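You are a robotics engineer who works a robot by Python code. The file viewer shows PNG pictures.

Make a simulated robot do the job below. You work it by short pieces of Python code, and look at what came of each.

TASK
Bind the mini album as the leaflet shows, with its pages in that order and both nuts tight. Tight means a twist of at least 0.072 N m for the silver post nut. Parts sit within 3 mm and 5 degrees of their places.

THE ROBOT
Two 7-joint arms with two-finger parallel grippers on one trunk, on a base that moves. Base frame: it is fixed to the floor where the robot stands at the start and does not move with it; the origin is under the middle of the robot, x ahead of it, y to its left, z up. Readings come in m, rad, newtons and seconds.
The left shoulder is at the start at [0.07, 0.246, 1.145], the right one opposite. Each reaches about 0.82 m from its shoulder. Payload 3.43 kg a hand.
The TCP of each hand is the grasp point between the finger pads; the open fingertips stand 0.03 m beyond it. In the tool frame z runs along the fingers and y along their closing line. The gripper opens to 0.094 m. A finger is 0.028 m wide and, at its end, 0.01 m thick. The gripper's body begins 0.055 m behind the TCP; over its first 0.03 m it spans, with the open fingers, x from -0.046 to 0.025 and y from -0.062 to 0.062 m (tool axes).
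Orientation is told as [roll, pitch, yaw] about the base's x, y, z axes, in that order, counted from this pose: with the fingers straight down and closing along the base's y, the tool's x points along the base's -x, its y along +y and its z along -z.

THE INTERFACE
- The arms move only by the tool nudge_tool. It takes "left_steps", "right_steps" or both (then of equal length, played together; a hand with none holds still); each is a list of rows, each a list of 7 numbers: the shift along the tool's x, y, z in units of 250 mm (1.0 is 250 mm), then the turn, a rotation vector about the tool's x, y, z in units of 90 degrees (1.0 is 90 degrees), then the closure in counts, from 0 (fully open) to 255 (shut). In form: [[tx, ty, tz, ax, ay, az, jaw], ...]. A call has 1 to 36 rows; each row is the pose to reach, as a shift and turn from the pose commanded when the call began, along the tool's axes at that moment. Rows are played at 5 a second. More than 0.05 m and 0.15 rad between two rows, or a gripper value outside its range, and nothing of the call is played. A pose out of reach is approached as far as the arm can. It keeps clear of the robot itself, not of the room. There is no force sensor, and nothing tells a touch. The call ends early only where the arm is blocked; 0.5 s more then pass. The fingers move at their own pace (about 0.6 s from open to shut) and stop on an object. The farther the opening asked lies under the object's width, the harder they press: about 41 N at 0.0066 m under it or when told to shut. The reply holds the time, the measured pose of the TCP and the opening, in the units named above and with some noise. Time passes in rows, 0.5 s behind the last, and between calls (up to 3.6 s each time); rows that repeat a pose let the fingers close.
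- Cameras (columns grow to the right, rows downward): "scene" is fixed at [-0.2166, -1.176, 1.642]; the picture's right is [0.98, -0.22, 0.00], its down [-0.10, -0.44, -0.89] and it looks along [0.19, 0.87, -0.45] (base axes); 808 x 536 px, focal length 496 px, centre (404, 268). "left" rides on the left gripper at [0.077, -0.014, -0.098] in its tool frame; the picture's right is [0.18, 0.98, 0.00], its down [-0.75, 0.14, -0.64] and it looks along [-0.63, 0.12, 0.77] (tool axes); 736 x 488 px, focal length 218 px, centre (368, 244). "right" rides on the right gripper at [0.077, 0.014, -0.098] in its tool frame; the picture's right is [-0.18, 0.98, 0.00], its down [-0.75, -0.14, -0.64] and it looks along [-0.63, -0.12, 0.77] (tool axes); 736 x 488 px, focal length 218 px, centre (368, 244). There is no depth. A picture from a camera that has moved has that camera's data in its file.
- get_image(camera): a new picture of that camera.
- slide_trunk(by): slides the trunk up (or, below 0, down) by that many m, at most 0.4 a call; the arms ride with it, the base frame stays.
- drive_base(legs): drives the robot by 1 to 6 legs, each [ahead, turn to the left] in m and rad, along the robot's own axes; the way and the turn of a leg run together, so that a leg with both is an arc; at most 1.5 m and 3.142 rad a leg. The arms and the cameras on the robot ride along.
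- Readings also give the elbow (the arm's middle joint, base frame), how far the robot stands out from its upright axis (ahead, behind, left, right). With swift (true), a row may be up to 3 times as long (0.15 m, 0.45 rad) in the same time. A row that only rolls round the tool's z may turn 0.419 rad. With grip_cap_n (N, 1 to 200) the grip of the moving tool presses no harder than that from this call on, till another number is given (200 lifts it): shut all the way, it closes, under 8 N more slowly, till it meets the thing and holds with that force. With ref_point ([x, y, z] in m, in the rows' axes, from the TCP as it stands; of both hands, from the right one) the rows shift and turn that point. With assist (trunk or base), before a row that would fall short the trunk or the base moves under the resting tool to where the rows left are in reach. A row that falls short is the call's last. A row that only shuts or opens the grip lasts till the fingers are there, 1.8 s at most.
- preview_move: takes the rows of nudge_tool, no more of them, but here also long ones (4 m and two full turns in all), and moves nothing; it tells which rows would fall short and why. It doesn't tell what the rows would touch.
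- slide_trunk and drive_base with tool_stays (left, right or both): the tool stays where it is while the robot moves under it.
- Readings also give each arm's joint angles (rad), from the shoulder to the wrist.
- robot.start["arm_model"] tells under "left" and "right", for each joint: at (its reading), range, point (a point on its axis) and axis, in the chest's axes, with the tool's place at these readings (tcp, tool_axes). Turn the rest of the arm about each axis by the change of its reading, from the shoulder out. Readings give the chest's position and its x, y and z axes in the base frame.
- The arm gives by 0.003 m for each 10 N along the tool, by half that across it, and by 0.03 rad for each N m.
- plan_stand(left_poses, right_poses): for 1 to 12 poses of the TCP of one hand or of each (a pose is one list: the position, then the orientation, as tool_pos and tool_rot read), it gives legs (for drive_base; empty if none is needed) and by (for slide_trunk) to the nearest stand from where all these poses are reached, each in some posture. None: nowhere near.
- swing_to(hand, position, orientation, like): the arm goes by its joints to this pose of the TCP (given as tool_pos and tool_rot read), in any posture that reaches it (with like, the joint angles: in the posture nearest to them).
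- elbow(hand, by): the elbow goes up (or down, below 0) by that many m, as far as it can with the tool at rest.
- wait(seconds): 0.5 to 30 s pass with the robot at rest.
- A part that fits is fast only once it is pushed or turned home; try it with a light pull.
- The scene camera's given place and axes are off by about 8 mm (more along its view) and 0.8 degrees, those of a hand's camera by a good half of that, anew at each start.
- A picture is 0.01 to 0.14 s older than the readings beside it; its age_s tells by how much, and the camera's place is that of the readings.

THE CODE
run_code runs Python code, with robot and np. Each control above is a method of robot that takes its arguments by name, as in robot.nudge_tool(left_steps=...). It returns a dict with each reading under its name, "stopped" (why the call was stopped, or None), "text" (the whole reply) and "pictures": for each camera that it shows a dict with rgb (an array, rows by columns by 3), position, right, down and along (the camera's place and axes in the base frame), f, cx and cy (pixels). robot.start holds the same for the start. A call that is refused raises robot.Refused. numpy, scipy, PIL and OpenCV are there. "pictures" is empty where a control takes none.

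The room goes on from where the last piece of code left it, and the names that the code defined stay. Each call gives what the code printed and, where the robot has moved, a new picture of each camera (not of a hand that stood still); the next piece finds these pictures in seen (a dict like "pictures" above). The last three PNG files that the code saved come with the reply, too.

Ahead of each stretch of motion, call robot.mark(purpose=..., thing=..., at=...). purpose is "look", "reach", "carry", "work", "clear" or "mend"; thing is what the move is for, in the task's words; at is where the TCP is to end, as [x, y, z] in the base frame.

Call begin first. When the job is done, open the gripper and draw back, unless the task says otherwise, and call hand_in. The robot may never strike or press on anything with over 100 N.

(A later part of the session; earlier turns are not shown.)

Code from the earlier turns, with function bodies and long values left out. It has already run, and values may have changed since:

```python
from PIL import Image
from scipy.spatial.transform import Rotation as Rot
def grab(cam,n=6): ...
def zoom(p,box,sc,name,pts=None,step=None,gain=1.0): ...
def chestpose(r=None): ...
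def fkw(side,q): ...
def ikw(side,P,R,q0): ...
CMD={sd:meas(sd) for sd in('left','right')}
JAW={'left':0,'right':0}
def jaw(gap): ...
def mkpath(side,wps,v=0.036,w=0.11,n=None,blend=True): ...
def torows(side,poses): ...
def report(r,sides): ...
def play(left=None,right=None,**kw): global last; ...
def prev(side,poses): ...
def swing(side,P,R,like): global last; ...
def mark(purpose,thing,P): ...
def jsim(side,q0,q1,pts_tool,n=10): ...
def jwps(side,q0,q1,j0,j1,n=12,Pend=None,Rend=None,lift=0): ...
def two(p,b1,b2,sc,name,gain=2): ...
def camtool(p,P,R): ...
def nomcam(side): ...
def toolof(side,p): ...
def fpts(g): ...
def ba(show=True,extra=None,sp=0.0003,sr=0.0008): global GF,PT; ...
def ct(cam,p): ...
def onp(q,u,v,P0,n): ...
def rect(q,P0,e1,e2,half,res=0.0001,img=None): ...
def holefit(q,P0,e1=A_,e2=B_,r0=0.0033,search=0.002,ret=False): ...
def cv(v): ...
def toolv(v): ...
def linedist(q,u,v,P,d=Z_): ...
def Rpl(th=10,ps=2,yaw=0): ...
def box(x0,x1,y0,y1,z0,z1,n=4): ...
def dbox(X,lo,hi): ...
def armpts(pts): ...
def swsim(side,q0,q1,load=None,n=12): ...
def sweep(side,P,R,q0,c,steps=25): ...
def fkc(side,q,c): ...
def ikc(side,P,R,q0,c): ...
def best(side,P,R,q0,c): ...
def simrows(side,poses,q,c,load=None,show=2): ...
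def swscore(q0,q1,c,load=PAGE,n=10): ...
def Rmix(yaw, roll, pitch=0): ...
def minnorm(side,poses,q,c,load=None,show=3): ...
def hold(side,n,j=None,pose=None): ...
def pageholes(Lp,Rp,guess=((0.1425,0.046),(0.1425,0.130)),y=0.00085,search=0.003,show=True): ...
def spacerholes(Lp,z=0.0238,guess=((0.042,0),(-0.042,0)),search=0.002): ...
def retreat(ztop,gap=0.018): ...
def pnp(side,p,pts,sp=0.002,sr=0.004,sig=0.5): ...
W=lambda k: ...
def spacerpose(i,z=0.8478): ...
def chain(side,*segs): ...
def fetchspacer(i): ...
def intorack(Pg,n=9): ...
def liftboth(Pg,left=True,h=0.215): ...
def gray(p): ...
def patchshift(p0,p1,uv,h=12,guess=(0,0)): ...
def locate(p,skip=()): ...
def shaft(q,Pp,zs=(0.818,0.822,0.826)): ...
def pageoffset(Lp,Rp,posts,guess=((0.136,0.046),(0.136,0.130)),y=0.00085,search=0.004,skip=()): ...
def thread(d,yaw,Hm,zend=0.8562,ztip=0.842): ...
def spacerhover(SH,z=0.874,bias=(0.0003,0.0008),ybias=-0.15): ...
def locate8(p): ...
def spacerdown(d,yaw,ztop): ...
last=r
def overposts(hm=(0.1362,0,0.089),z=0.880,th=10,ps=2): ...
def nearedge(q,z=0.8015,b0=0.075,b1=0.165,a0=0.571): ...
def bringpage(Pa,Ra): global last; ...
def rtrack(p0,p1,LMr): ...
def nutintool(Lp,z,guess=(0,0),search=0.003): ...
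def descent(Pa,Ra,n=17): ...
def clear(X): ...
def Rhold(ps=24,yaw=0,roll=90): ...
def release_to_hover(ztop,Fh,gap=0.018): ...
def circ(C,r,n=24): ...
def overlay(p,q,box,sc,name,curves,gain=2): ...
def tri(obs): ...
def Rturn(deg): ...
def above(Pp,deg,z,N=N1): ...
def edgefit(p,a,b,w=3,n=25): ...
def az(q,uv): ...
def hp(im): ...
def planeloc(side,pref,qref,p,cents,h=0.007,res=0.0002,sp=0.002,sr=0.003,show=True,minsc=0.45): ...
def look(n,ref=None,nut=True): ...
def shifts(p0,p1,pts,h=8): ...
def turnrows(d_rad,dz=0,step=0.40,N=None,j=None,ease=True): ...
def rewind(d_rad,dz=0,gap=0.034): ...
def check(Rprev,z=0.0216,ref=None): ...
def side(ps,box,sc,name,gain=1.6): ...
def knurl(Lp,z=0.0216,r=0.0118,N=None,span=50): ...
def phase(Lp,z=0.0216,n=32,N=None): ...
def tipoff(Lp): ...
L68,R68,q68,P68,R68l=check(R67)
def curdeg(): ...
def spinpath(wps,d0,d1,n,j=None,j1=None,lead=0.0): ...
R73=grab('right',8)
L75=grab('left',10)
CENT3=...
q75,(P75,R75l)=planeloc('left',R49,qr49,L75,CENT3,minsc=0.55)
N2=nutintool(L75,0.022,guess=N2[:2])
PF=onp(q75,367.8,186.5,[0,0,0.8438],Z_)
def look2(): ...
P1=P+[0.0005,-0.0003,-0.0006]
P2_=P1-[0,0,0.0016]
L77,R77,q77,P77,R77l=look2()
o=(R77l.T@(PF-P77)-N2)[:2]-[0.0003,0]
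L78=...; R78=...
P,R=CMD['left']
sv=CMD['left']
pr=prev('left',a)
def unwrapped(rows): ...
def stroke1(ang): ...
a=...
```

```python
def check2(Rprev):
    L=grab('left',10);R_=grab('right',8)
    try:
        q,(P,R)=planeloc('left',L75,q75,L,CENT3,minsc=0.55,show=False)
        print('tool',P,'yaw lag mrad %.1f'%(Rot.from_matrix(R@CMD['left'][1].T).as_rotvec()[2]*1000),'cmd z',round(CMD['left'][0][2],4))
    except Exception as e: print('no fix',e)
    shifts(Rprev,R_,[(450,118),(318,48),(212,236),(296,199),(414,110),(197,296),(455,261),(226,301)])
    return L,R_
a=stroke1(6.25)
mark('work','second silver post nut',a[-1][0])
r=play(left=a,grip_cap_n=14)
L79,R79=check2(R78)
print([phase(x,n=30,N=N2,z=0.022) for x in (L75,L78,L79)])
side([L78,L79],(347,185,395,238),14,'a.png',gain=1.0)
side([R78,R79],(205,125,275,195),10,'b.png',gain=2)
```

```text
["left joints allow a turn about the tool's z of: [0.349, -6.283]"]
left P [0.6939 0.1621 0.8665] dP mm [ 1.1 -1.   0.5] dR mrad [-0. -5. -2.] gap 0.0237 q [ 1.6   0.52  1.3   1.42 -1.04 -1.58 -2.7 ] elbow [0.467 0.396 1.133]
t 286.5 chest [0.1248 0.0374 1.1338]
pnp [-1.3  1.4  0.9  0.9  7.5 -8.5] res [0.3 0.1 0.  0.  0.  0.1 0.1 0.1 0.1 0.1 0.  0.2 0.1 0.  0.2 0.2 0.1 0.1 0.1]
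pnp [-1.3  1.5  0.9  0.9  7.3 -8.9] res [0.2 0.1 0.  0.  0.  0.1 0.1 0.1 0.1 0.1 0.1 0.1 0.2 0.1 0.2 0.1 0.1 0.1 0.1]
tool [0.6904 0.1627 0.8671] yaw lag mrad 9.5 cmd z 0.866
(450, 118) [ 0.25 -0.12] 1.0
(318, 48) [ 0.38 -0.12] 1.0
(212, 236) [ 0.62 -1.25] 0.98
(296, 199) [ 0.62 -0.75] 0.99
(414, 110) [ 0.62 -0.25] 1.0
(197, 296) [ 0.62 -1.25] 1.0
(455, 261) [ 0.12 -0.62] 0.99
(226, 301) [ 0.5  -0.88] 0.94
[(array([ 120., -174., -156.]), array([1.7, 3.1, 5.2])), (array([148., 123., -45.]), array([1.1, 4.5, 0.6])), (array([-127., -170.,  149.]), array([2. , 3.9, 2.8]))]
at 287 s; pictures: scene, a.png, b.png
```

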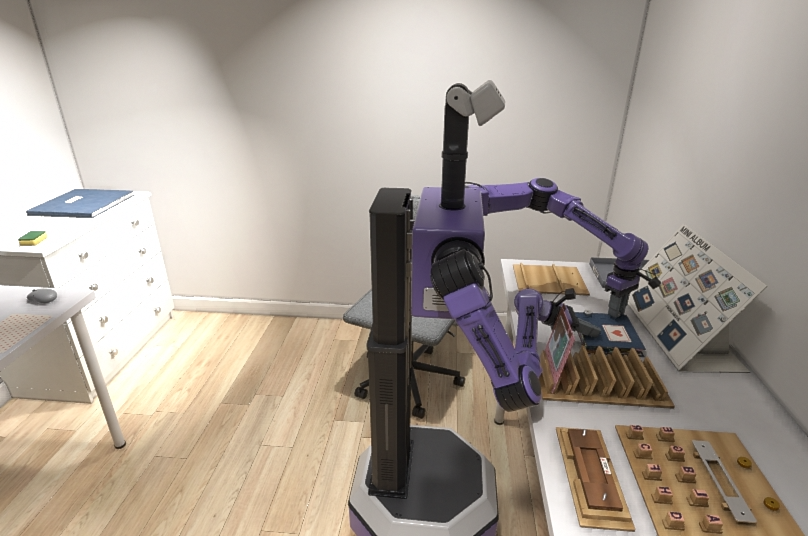

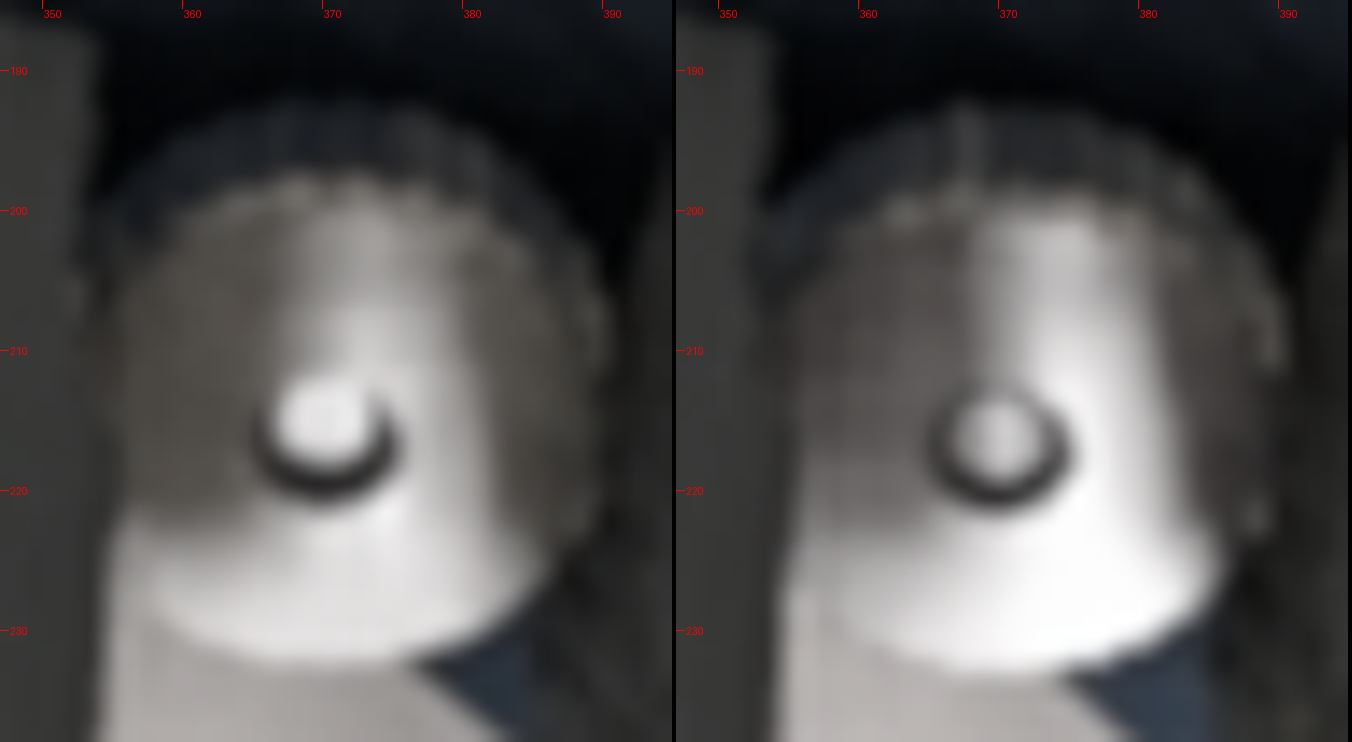

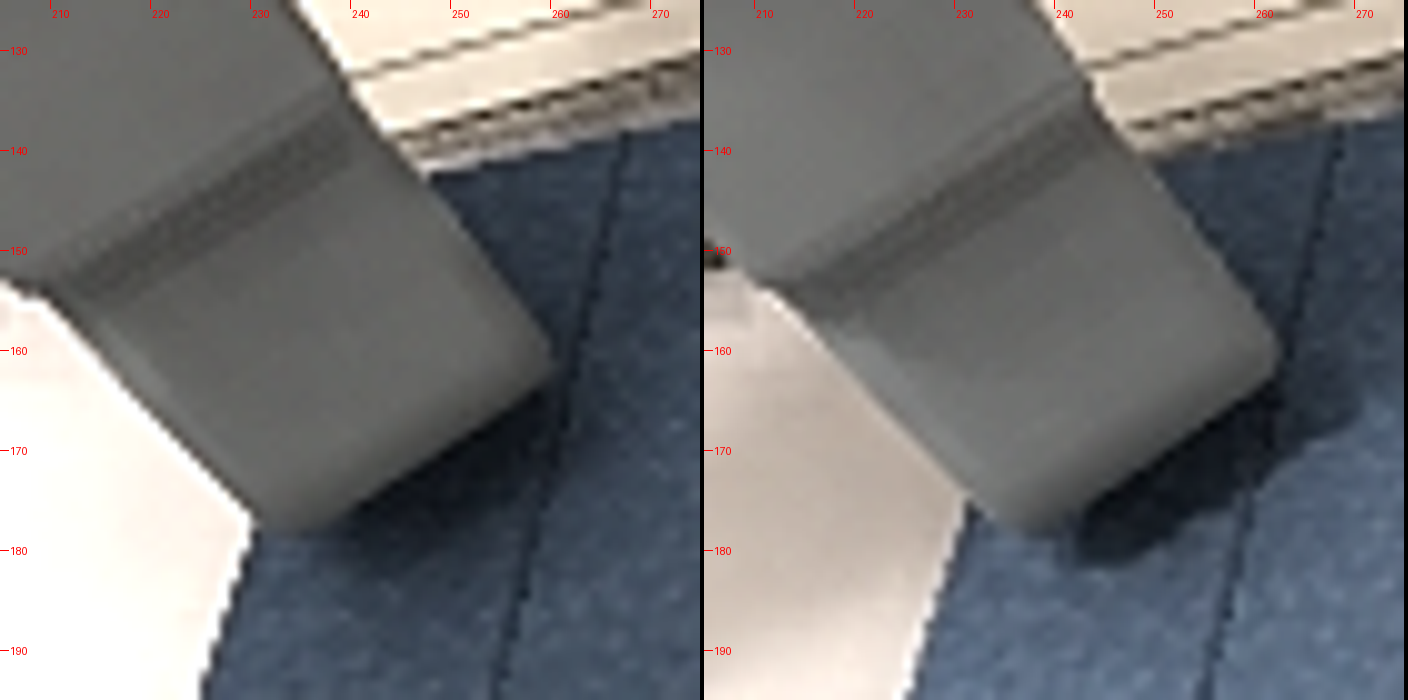

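```python
def rewind2(d_rad,shift=(0,0,0),gap=0.034):
    a=rewind(d_rad,gap=gap);n=len(a)
    return [(p+np.array(shift)*min(1,i/(n-3)),R,j) for i,(p,R,j) in enumerate(a)]
a=rewind2(6.2,(-0.0004,0,0))
mark('work','second silver post nut',a[-1][0])
r=play(left=a,grip_cap_n=14)
L80=grab('left',10);R80=grab('right',8)
a=turnrows(6.2,dz=0.0008)
mark('work','second silver post nut',a[-1][0])
r=play(left=a,grip_cap_n=14)
L81,R81=check2(R79)
print([phase(x,n=30,N=N2,z=0.022) for x in (L79,L80,L81)])
side([L79,L80,L81],(347,185,395,238),10,'a.png',gain=1.0)
side([R79,R81],(205,125,275,195),10,'b.png',gain=2)
```

```text
["left joints allow a turn about the tool's z of: [6.283, -0.524]"]
left P [0.6925 0.1627 0.8653] dP mm [ 0.2 -0.5 -0.7] dR mrad [-3. -2.  2.] gap 0.0237 q [ 2.17 -0.09  0.22  1.42  0.04 -0.89  2.72] elbow [0.456 0.248 1.277]
t 292.0 chest [0.1258 0.0354 1.1363]
["left joints allow a turn about the tool's z of: [0.349, -6.283]"]
left P [0.6937 0.1609 0.8655] dP mm [ 1.4 -2.2  0.3] dR mrad [ 1. -3.  1.] gap 0.0237 q [ 1.59  0.52  1.31  1.41 -1.05 -1.58 -2.7 ] elbow [0.468 0.399 1.131]
t 296.0 chest [0.1256 0.0354 1.1358]
pnp [-1.   2.5  1.3  1.   9.8 -6.4] res [ 0.3  0.   0.   0.   0.1  0.2  0.2  0.2  0.2  0.2  0.1  0.2  0.1  0.1  0.2  0.2 12.5  0.1  0.2  0.2]
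pnp [-1.   2.6  1.3  1.8  9.5 -6.4] res [0.2 0.1 0.1 0.1 0.1 0.1 0.1 0.1 0.1 0.2 0.  0.1 0.2 0.1 0.2 0.1 0.1 0.1 0.2]
tool [0.6904 0.163  0.8651] yaw lag mrad 12.4 cmd z 0.8652
(450, 118) [0.   0.25] 1.0
(318, 48) [-0.12  0.12] 1.0
(212, 236) [0. 0.] 1.0
(296, 199) [0.12 0.12] 1.0
(414, 110) [0.62 0.25] 1.0
(197, 296) [-0.12  0.  ] 1.0
(455, 261) [0.38 1.  ] 1.0
(226, 301) [-0.12  0.  ] 1.0
[(array([-127., -170.,  149.]), array([2. , 3.9, 2.8])), (array([ -19.,  -92., -108.]), array([2.9, 3.4, 3.1])), (array([ -49., -120., -140.]), array([3. , 5.6, 5. ]))]
at 296 s; pictures: scene, a.png, b.png
```

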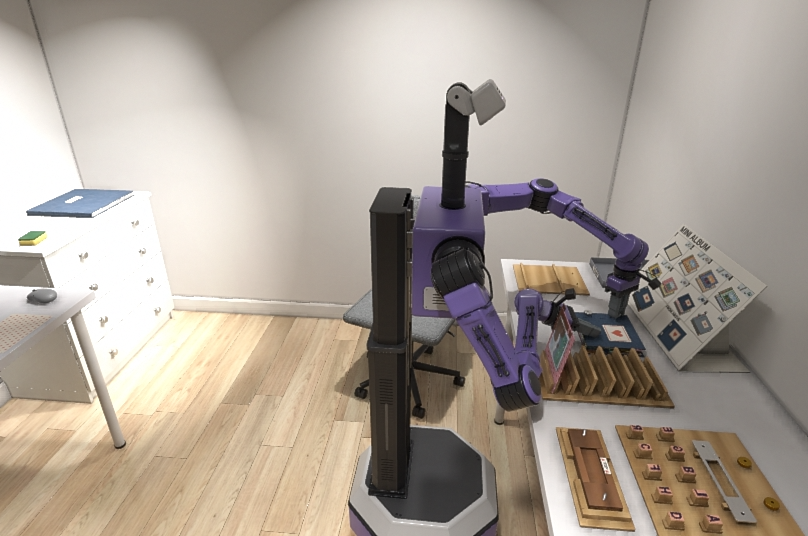

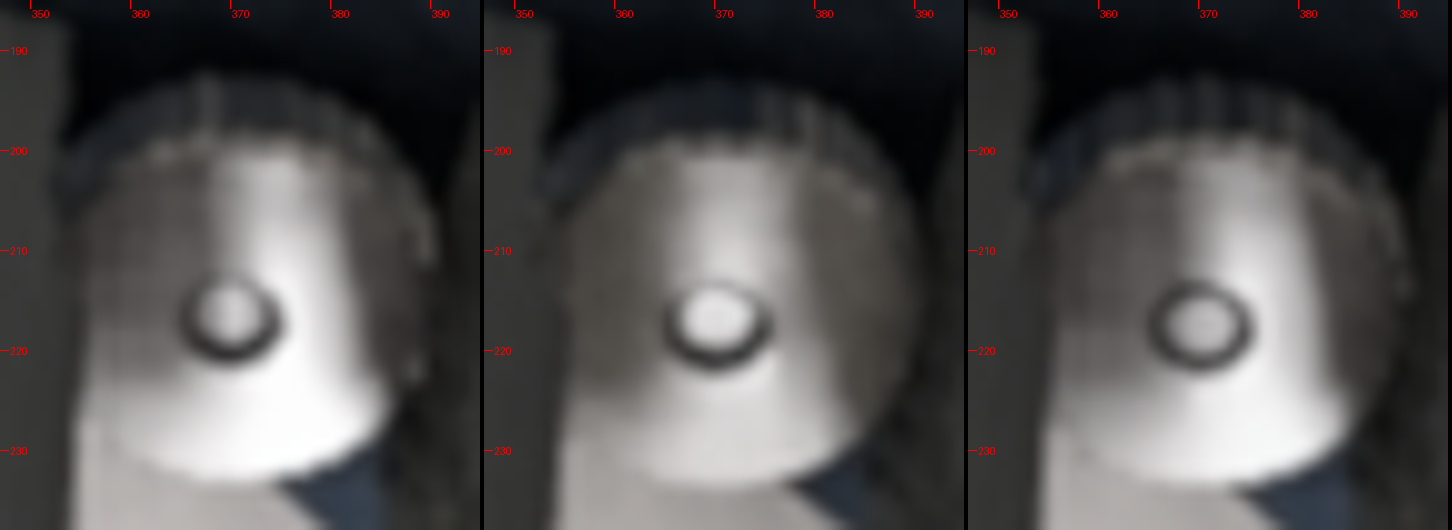

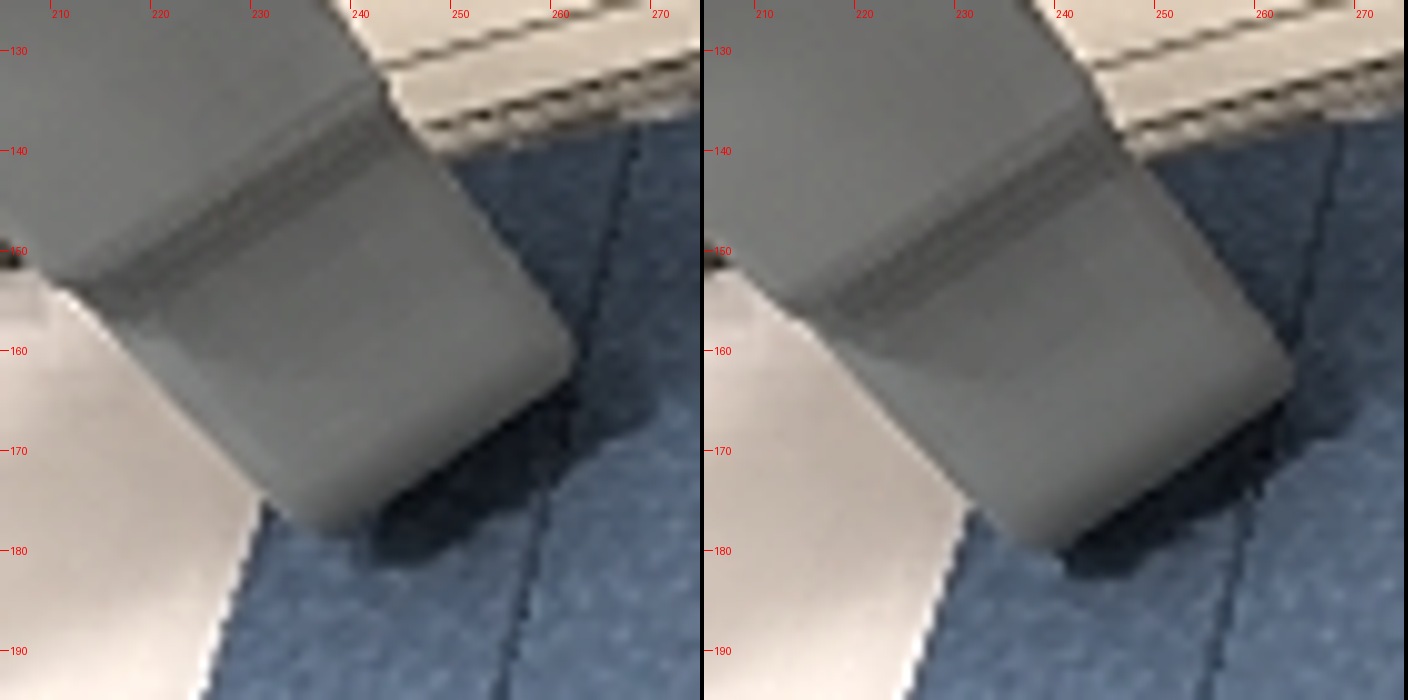

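```python
a=rewind2(6.2)
mark('work','second silver post nut',a[-1][0])
r=play(left=a,grip_cap_n=14)
L82=grab('left',10);R82=grab('right',8)
a=turnrows(6.2,dz=0.0008)
mark('work','second silver post nut',a[-1][0])
r=play(left=a,grip_cap_n=14)
L83,R83=check2(R81)
print([phase(x,n=30,N=N2,z=0.022) for x in (L81,L82,L83)])
side([L81,L82,L83],(347,185,395,238),10,'a.png',gain=1.0)
```

```text
["left joints allow a turn about the tool's z of: [6.283, -0.524]"]
left P [0.6929 0.1616 0.8645] dP mm [ 0.5 -1.5 -0.7] dR mrad [-1. -2.  4.] gap 0.0242 q [ 2.17 -0.08  0.23  1.42  0.02 -0.89  2.74] elbow [0.454 0.249 1.279]
t 301.3 chest [0.1258 0.0352 1.1362]
["left joints allow a turn about the tool's z of: [0.349, -6.283]"]
left P [0.6926 0.1618 0.864 ] dP mm [ 0.3 -1.3 -0.4] dR mrad [ 5. -8.  0.] gap 0.0241 q [ 1.59  0.52  1.31  1.42 -1.06 -1.58 -2.7 ] elbow [0.468 0.398 1.133]
t 305.2 chest [0.126  0.0356 1.1359]
pnp [ -1.2   1.6   4.   -0.2  20.8 -19.6] res [0.3 0.2 0.1 0.1 0.  0.2 0.3 0.1 0.2 0.1 0.  0.2 0.3 0.2 0.3 0.3 0.1 0.1 0. ]
pnp [ -1.2   1.7   3.9  -0.1  20.7 -20.1] res [0.1 0.2 0.  0.1 0.  0.1 0.2 0.  0.1 0.1 0.  0.1 0.2 0.  0.2 0.1 0.1 0.1 0. ]
tool [0.6897 0.1634 0.8641] yaw lag mrad 27.4 cmd z 0.8644
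(450, 118) [0.25 0.  ] 1.0
(318, 48) [ 0.12 -0.12] 1.0
(212, 236) [ 0.12 -0.25] 0.98
(296, 199) [0.25 0.  ] 1.0
(414, 110) [ 0.38 -0.12] 1.0
(197, 296) [ 0.25 -0.25] 1.0
(455, 261) [0.12 0.25] 1.0
(226, 301) [ 0.12 -0.12] 1.0
[(array([ -49., -120., -140.]), array([3. , 5.6, 5. ])), (array([  55.,   30., -167.]), array([1.6, 4.4, 1.1])), (array([ 34., -26., -86.]), array([2.3, 5.2, 4.6]))]
at 305 s; pictures: scene, a.png
```

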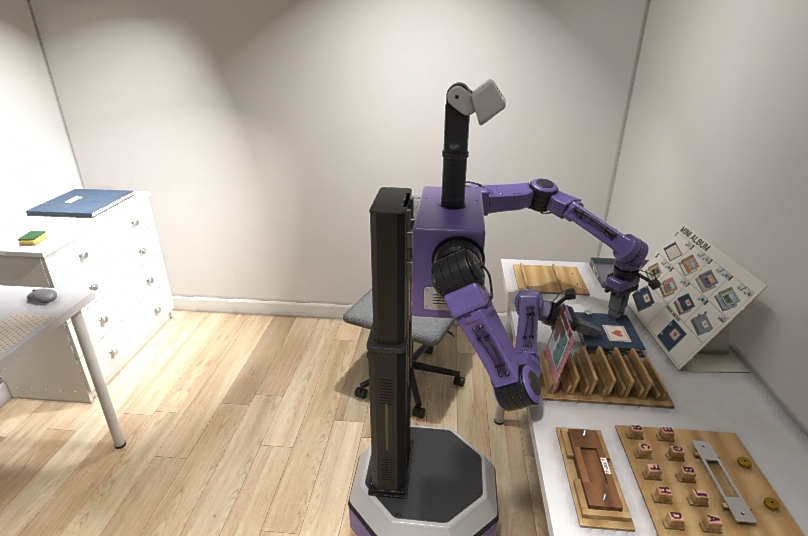

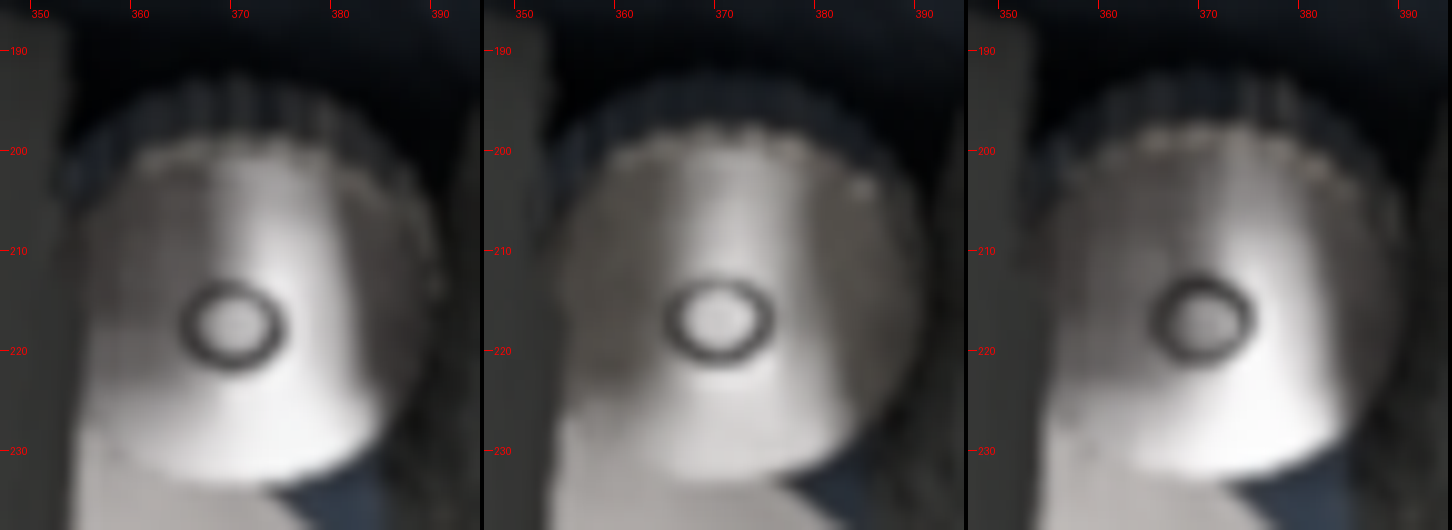

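```python
a=rewind2(6.2)
mark('work','second silver post nut',a[-1][0])
r=play(left=a,grip_cap_n=14)
L84=grab('left',10);R84=grab('right',8)
a=turnrows(6.2,dz=0.0007)
mark('work','second silver post nut',a[-1][0])
r=play(left=a,grip_cap_n=14)
L85,R85=check2(R83)
print([phase(x,n=30,N=N2,z=0.022) for x in (L83,L84,L85)])
side([L83,L84,L85,L68],(347,185,395,238),7.5,'a.png',gain=1.1)
```

```text
["left joints allow a turn about the tool's z of: [6.283, -0.524]"]
left P [0.6926 0.1622 0.8636] dP mm [ 0.3 -1.  -0.8] dR mrad [-2. -2.  1.] gap 0.0242 q [ 2.17 -0.07  0.24  1.42  0.02 -0.9   2.74] elbow [0.454 0.248 1.275]
t 310.4 chest [0.1255 0.0351 1.1354]
["left joints allow a turn about the tool's z of: [0.349, -6.283]"]
left P [0.6909 0.1622 0.863 ] dP mm [-1.4 -0.9 -0.7] dR mrad [-1. -7.  3.] gap 0.0241 q [ 1.59  0.53  1.31  1.42 -1.05 -1.58 -2.7 ] elbow [0.468 0.399 1.135]
t 314.3 chest [0.125  0.0376 1.1344]
pnp [  1.1   1.8   1.    0.    8.1 -11.4] res [0.2 0.1 0.  0.  0.  0.1 0.2 0.1 0.1 0.1 0.1 0.2 0.2 0.  0.2 0.2 0.  0.1 0. ]
pnp [  1.1   1.9   1.    0.3   8.  -11.8] res [0.1 0.1 0.  0.  0.  0.1 0.2 0.  0.1 0.1 0.1 0.1 0.2 0.1 0.2 0.1 0.  0.1 0. ]
tool [0.6895 0.1638 0.8644] yaw lag mrad 18.3 cmd z 0.8637
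(450, 118) [-0.12  0.12] 1.0
(318, 48) [0.12 0.25] 1.0
(212, 236) [-0.25  0.25] 0.97
(296, 199) [-0.62  0.  ] 1.0
(414, 110) [-1.  0.] 1.0
(197, 296) [-0.38  0.12] 1.0
(455, 261) [-1.   -0.75] 1.0
(226, 301) [0. 0.] 1.0
[(array([ 34., -26., -86.]), array([2.3, 5.2, 4.6])), (array([176., 139., 103.]), array([0.8, 3.9, 1.3])), (array([-87.,  32., -22.]), array([0.5, 1.9, 5. ]))]
at 314 s; pictures: scene, a.png
```

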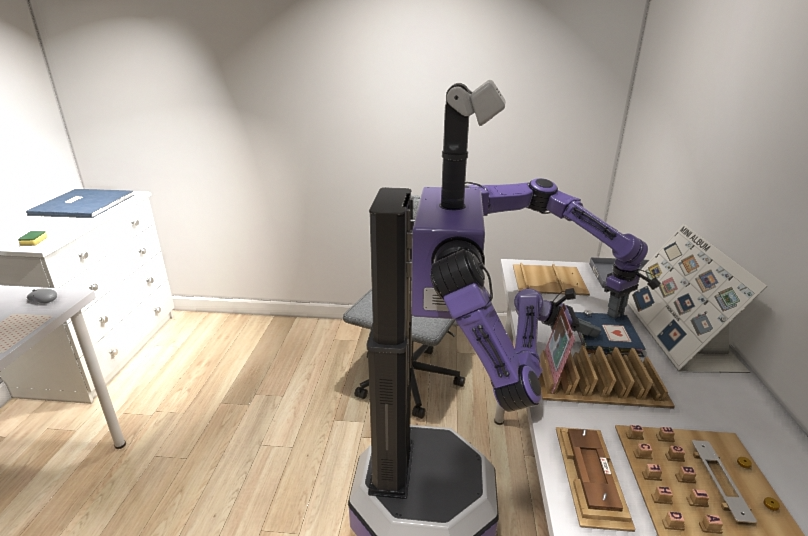

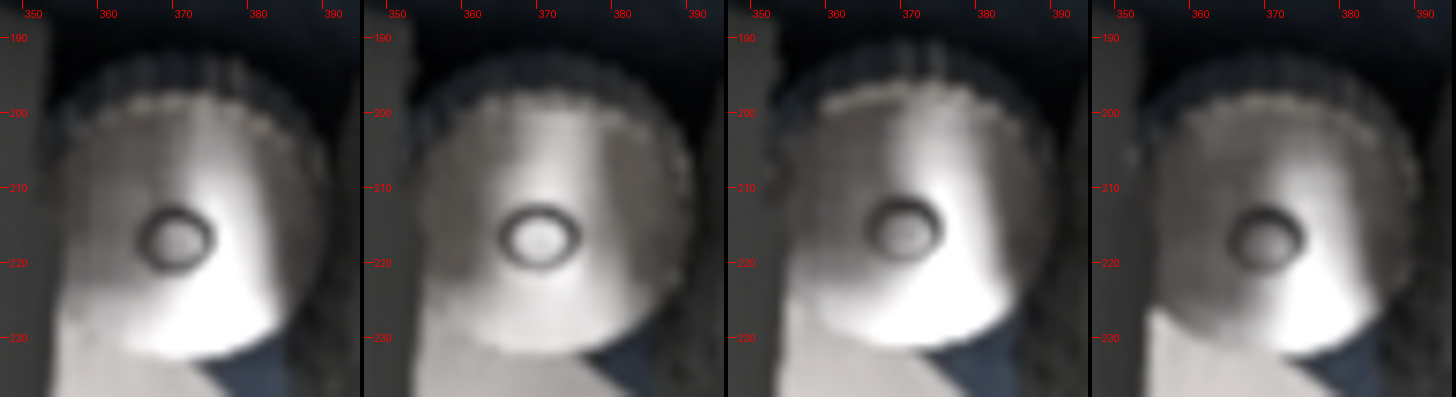

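```python
N85=nutintool(L85,0.022,guess=(0.0012,0))
a=turnrows(0.105,step=0.06,ease=False)
mark('work','second silver post nut',a[-1][0])
r=play(left=a,grip_cap_n=14)
L86,R86=check2(R85)
print([phase(x,n=30,N=N85,z=0.022) for x in (L85,L86)])
side([L85,L86],(347,183,395,236),14,'a.png',gain=1.8)
side([R85,R86],(205,125,275,195),10,'b.png',gain=2)
```

```text
nut hole in tool [ 0.0013 -0.0004  0.022 ] D 6.44 rms 0.07 [370.4721 215.9157]
["left joints allow a turn about the tool's z of: [0.175, -6.283]"]
left P [0.6927 0.1628 0.8649] dP mm [ 0.4 -0.3  1.2] dR mrad [1. 2. 5.] gap 0.0245 q [ 1.57  0.53  1.34  1.41 -1.05 -1.61 -2.79] elbow [0.467 0.399 1.129]
t 315.1 chest [0.1252 0.0375 1.134 ]
pnp [  0.8   0.5   2.    1.6   8.3 -11.5] res [0.1 0.  0.1 0.1 0.1 0.1 0.1 0.1 0.1 0.1 0.2 0.2 0.3 0.3 0.2 0.1 0.2 0.2]
pnp [  0.8   0.6   2.    1.9   8.4 -12. ] res [0.1 0.  0.1 0.1 0.1 0.1 0.1 0.1 0.1 0.1 0.1 0.2 0.3 0.2 0.1 0.  0.2 0.2]
tool [0.6901 0.1635 0.8643] yaw lag mrad 20.9 cmd z 0.8637
(450, 118) [0. 0.] 1.0
(318, 48) [0. 0.] 1.0
(212, 236) [0. 0.] 0.99
(296, 199) [0.12 0.  ] 1.0
(414, 110) [0.12 0.  ] 1.0
(197, 296) [0.   0.12] 1.0
(455, 261) [0.25 0.12] 1.0
(226, 301) [0. 0.] 1.0
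[(array([112.,   1., -66.]), array([1. , 5.6, 6.4])), (array([-156.,  172.,  166.]), array([2.9, 4. , 1.1]))]
at 315 s; pictures: scene, left, a.png, b.png
```

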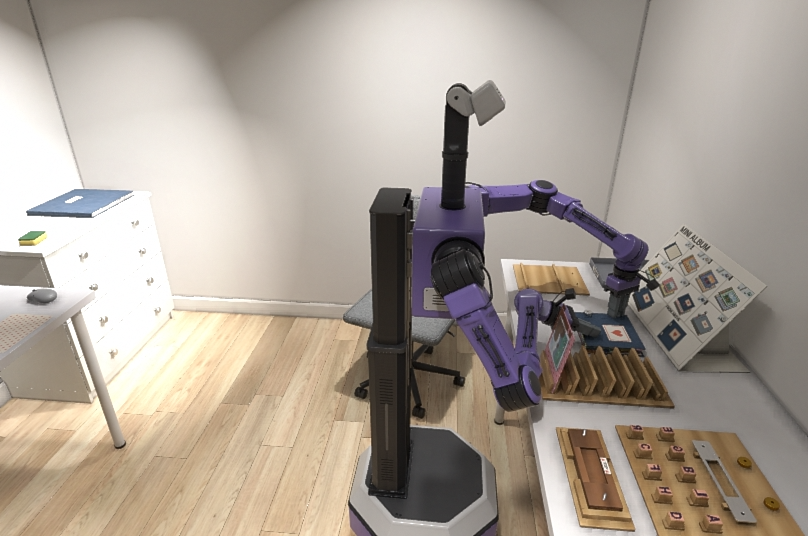

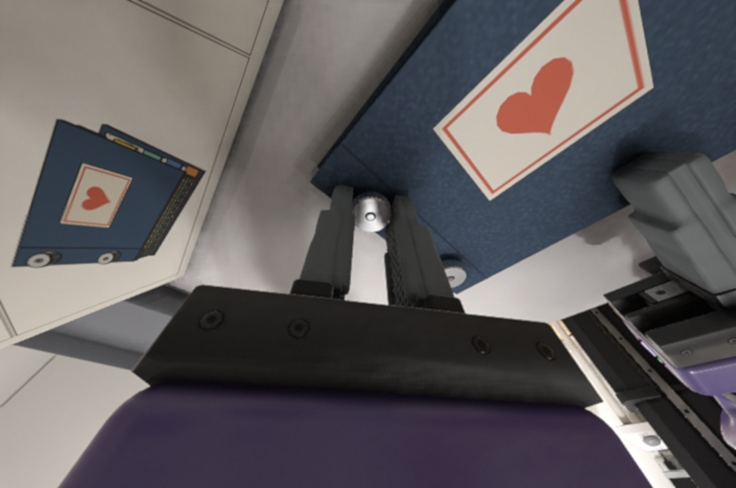

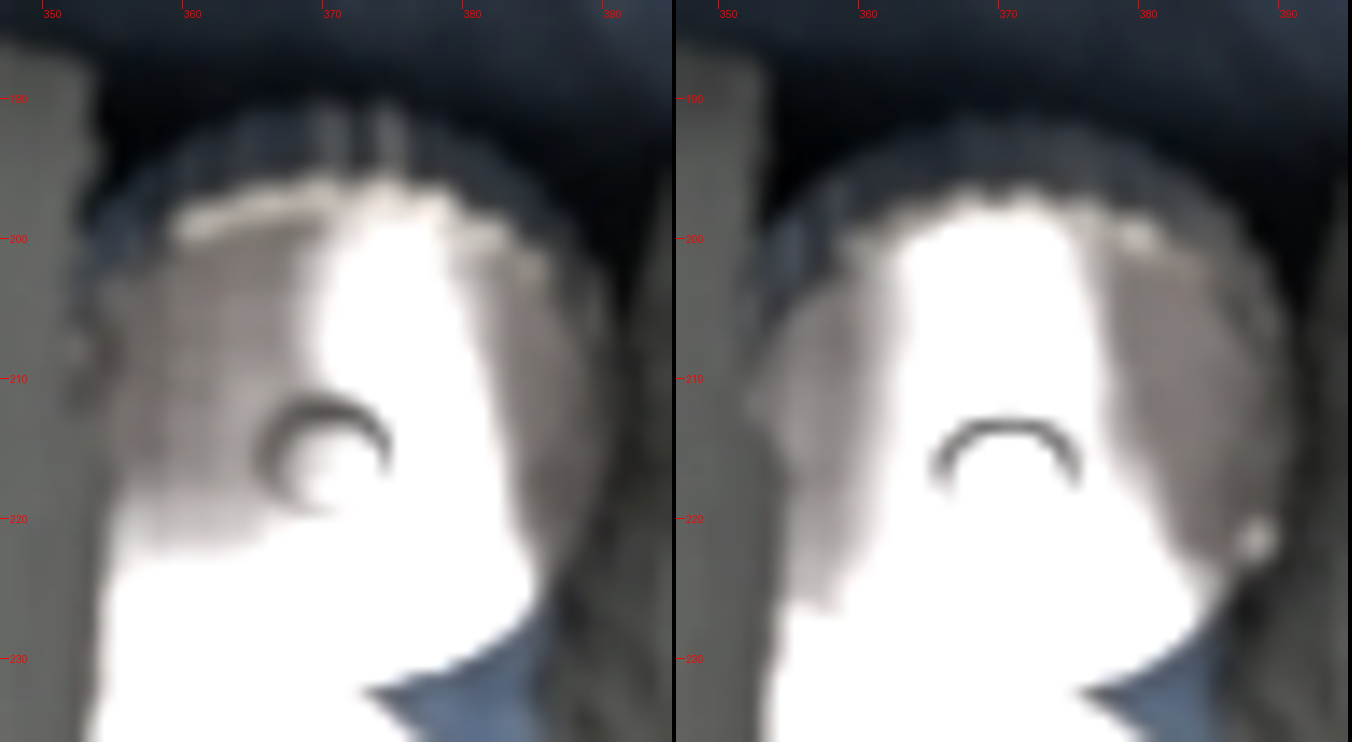

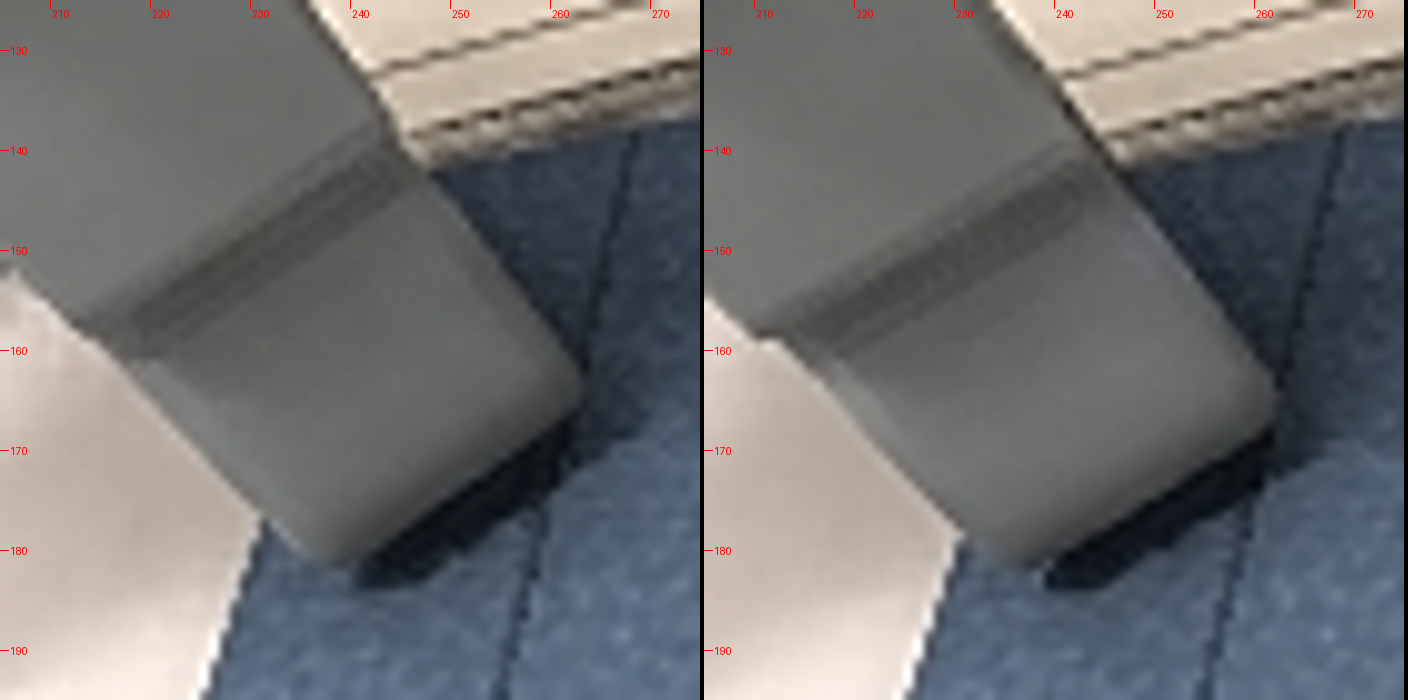

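```python
shifts(R73,R86,[(450,118),(318,48),(212,236),(228,243),(197,296),(226,301)],h=7)
d0=curdeg()-360;print(d0)
P,R=CMD['left'];NAX=np.array([0.0005,-0.0002,0])
Pn,Rn=above([0.6076,0.1626],-203,0.8640,N=NAX)
a=hold('left',1,jaw(0.034));sv=(CMD['left'],JAW['left']);JAW['left']=jaw(0.034)
b=spinpath([P+[0,0,0.015],P+[-0.012,0,0.021],Pn+[0.012,0,0.021],Pn+[0,0,0.014],Pn],d0,-203,14)
CMD['left'],JAW['left']=sv
rows=a+b
print(np.round([x[0] for x in rows],4))
pr=prev('left',rows)
```

```text
(450, 118) [0.12 0.12] 1.0
(318, 48) [0.25 0.12] 0.99
(212, 236) [ 0. -1.] 0.99
(228, 243) [-0.25 -1.12] 0.99
(197, 296) [-0.25 -1.5 ] 0.99
(226, 301) [ 0.   -0.62] 0.92
-239.1146788056381
[[0.6923 0.1631 0.8637]
 [0.6923 0.1631 0.8656]
 [0.6923 0.1631 0.8712]
 [0.6907 0.1631 0.8795]
 [0.6813 0.1631 0.8842]
 [0.6709 0.1631 0.8847]
 [0.6605 0.163  0.8848]
 [0.65   0.1629 0.8848]
 [0.6395 0.1628 0.8849]
 [0.629  0.1627 0.885 ]
 [0.6185 0.1626 0.8847]
 [0.6095 0.1626 0.8794]
 [0.6071 0.1626 0.8715]
 [0.6071 0.1626 0.8659]
 [0.6071 0.1626 0.864 ]]
every row is in reach
at 315 s; pictures: scene
```

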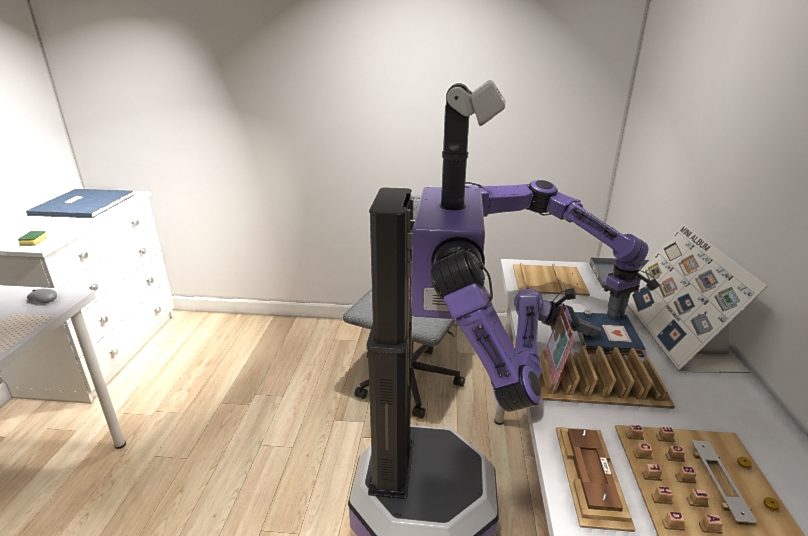

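```python
mark('reach','first silver post nut',Pn)
rows2=rows+[(rows[-1][0],rows[-1][1],rows[-1][2]),(rows[-1][0],rows[-1][1],255)]
r=play(left=rows2,grip_cap_n=14)
L87=grab('left',10);R87=grab('right',8)
N87=nutintool(L87,0.0216,guess=(0.0007,0))
a=turnrows(0.315,step=0.11,ease=False)
mark('work','first silver post nut',a[-1][0])
r=play(left=a,grip_cap_n=14)
L88=grab('left',10);R88=grab('right',8)
N88=nutintool(L88,0.0216,guess=N87[:2])
print(phase(L87,n=30,N=N87),phase(L88,n=30,N=N88))
shifts(R86,R88,[(450,118),(318,48),(296,199),(414,110),(197,296),(455,261),(226,301)])
side([L87,L88],(347,183,395,236),14,'a.png',gain=1.8)
side([R86,R88],(215,130,275,190),11,'b.png',gain=2)
```

```text
["left joints allow a turn about the tool's z of: [1.047, -6.109]"]
left P [0.6076 0.1629 0.8637] dP mm [ 0.5  0.3 -0.3] dR mrad [-1. -6. -0.] gap 0.0244 q [ 1.7   0.68  1.19  1.82 -1.12 -1.49 -1.98] elbow [0.445 0.438 1.154]
t 319.7 chest [0.1249 0.0359 1.1363]
nut hole in tool [ 0.0011 -0.0002  0.0216] D 6.64 rms 0.08 [370.7751 216.6042]
["left joints allow a turn about the tool's z of: [0.698, -6.283]"]
left P [0.6075 0.1613 0.8627] dP mm [ 0.4 -1.5 -1.3] dR mrad [-0. -4.  4.] gap 0.024 q [ 1.65  0.69  1.24  1.82 -1.14 -1.52 -2.28] elbow [0.442 0.439 1.152]
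t 321.0 chest [0.1251 0.0367 1.1401]
nut hole in tool [ 0.0019 -0.0002  0.0216] D 6.67 rms 0.08 [370.9428 215.5333]
(array([-136., -154.,  138.]), array([3.1, 6. , 0.5])) (array([ 49.,  16., -38.]), array([3.1, 4.1, 3.7]))
(450, 118) [ 0.5  -0.12] 0.99
(318, 48) [ 0.5  -0.12] 0.99
(296, 199) [ 1.38 -0.12] 1.0
(414, 110) [ 1.   -0.38] 1.0
(197, 296) [1.88 0.25] 1.0
(455, 261) [ 2.25 -0.5 ] 0.99
(226, 301) [ 0.88 -0.12] 0.96
at 321 s; pictures: scene, left, a.png, b.png
```

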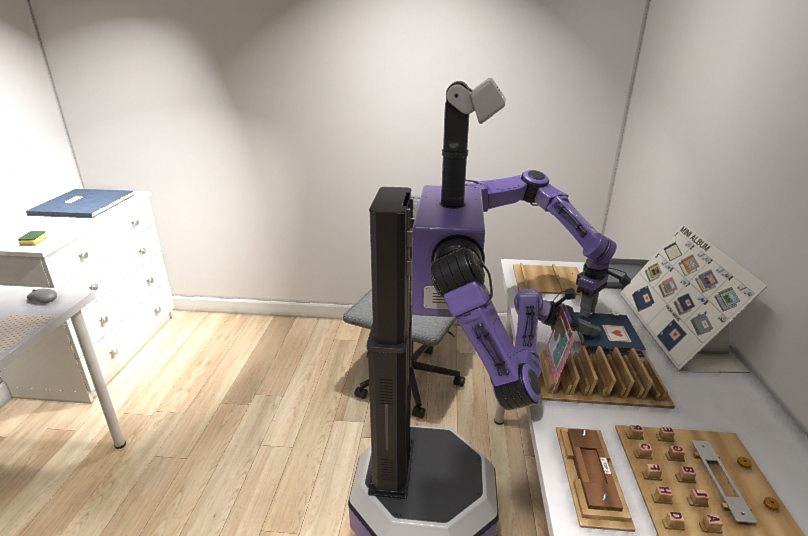

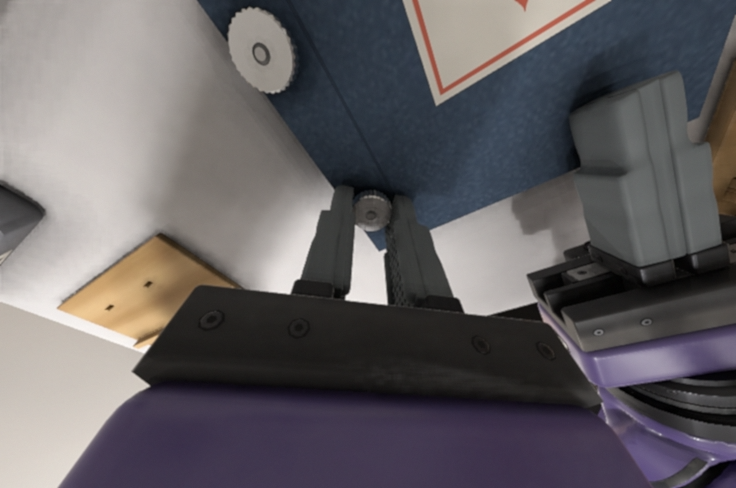

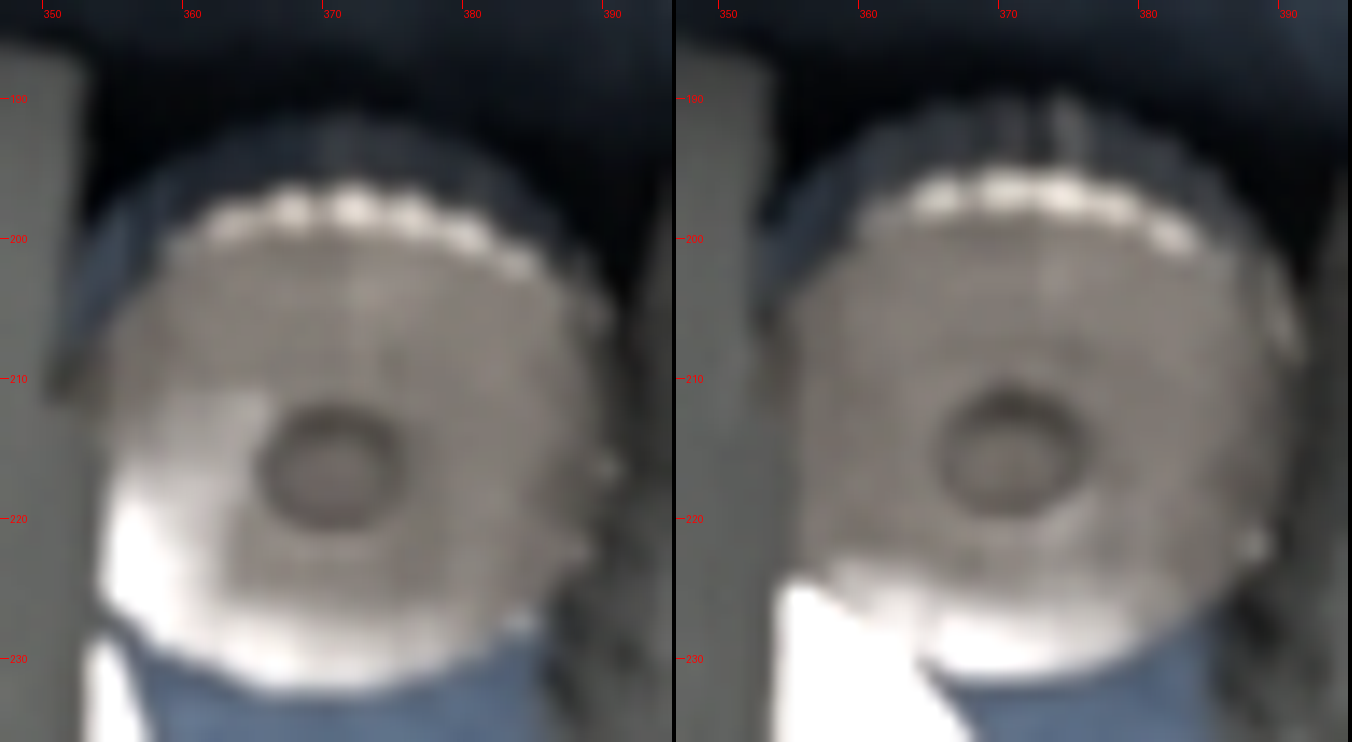

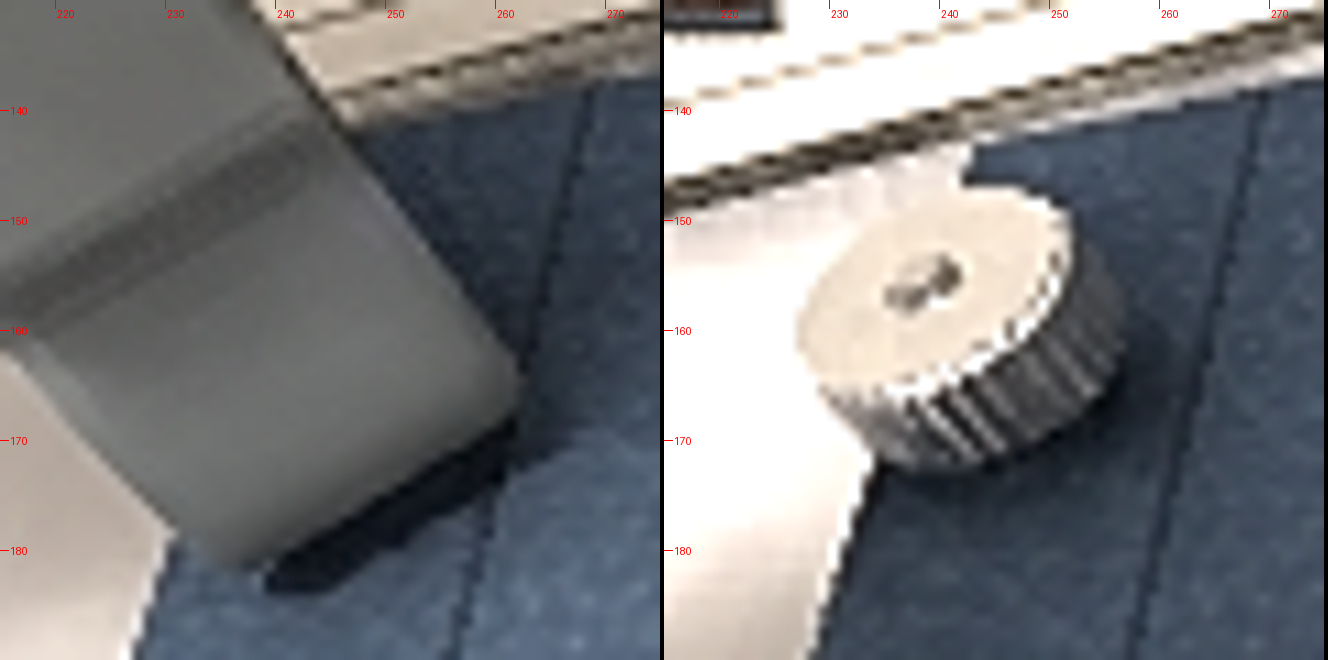

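```python
d0=curdeg()-360;P,R=CMD['left'];Pr,Rr=CMD['right']
a=hold('left',1,jaw(0.036));sv=(CMD['left'],JAW['left']);JAW['left']=jaw(0.036)
Pe=np.array([0.585,0.30,0.975])
b=mkpath('left',[(P+[0,0,0.022],R,None),(P+[-0.003,0.03,0.06],Rturn(d0+8),jaw(0.06)),(Pe,Rturn(d0+35),0)],n=13)
CMD['left'],JAW['left']=sv
rl=a+b
rr=hold('right',1)+mkpath('right',[(Pr+[-0.002,0,0.014],Rr,None),([0.53,0.062,0.925],Rr,0)],n=13)
minnorm('right',rr,np.array(last['right_joint angles']),chestpose()[0],show=4)
p1=robot.preview_move(left_steps=torows('left',rl),right_steps=torows('right',rr));print(p1['text'])
if 'every row is in reach' in p1['text']:
    mark('clear','mini album',Pe)
    r=play(left=rl,right=rr)
    L89=grab('left',8);R89=grab('right',8);S89=grab('scene',8)
    zoom(R89,(180,90,480,300),4.5,'a.png',gain=1.6)
    Image.fromarray(np.clip(L89['rgb']*1.3,0,255).astype(np.uint8)).resize((1472,976),Image.BICUBIC).save('b.png')
    zoom(S89,(490,240,700,410),6,'c.png',gain=1.2)
```

```text
0 [0.583 0.043 0.853] [ 0.53  0.35  1.78  1.97 -1.13  1.78  0.82] e0.000 hand [0.037 0.138 0.03 ] load None arm [0.012 0.052] el [ 0.34 -0.28  0.9 ]
4 [0.574 0.045 0.874] [ 0.53  0.34  1.79  2.03 -1.15  1.86  0.74] e0.000 hand [0.04  0.157 0.052] load None arm [0.019 0.052] el [ 0.34 -0.28  0.9 ]
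8 [0.551 0.054 0.901] [ 0.52  0.3   1.79  2.1  -1.24  1.99  0.61] e0.000 hand [0.048 0.19  0.078] load None arm [0.042 0.049] el [ 0.34 -0.27  0.9 ]
12 [0.531 0.062 0.924] [ 0.51  0.25  1.78  2.16 -1.33  2.11  0.49] e0.000 hand [0.056 0.22  0.102] load None arm [0.047 0.045] el [ 0.34 -0.26  0.89]
13 [0.53  0.062 0.925] [ 0.51  0.25  1.78  2.16 -1.34  2.12  0.48] e0.000 hand [0.056 0.222 0.103] load None arm [0.047 0.045] el [ 0.34 -0.26  0.89]
every row is in reach
["left joints allow a turn about the tool's z of: [1.222, -6.283]", "right joints allow a turn about the tool's z of: [2.618, -5.061]"]
left P [0.5851 0.2998 0.9746] dP mm [ 0.1 -0.2 -0.4] dR mrad [ 1. -1.  4.] gap 0.0938 q [ 2.01  1.13  1.16  2.01 -0.85 -1.79 -1.84] elbow [0.34  0.531 1.186]
right P [0.5298 0.0623 0.9231] dP mm [-0.2  0.3 -1.9] dR mrad [2. 4. 5.] gap 0.0922 q [ 0.52  0.25  1.78  2.17 -1.34  2.13  0.47] elbow [ 0.34  -0.255  0.89 ]
t 324.6 chest [0.1267 0.0372 1.137 ]
at 325 s; pictures: scene, right, left, a.png, b.png, c.png
```

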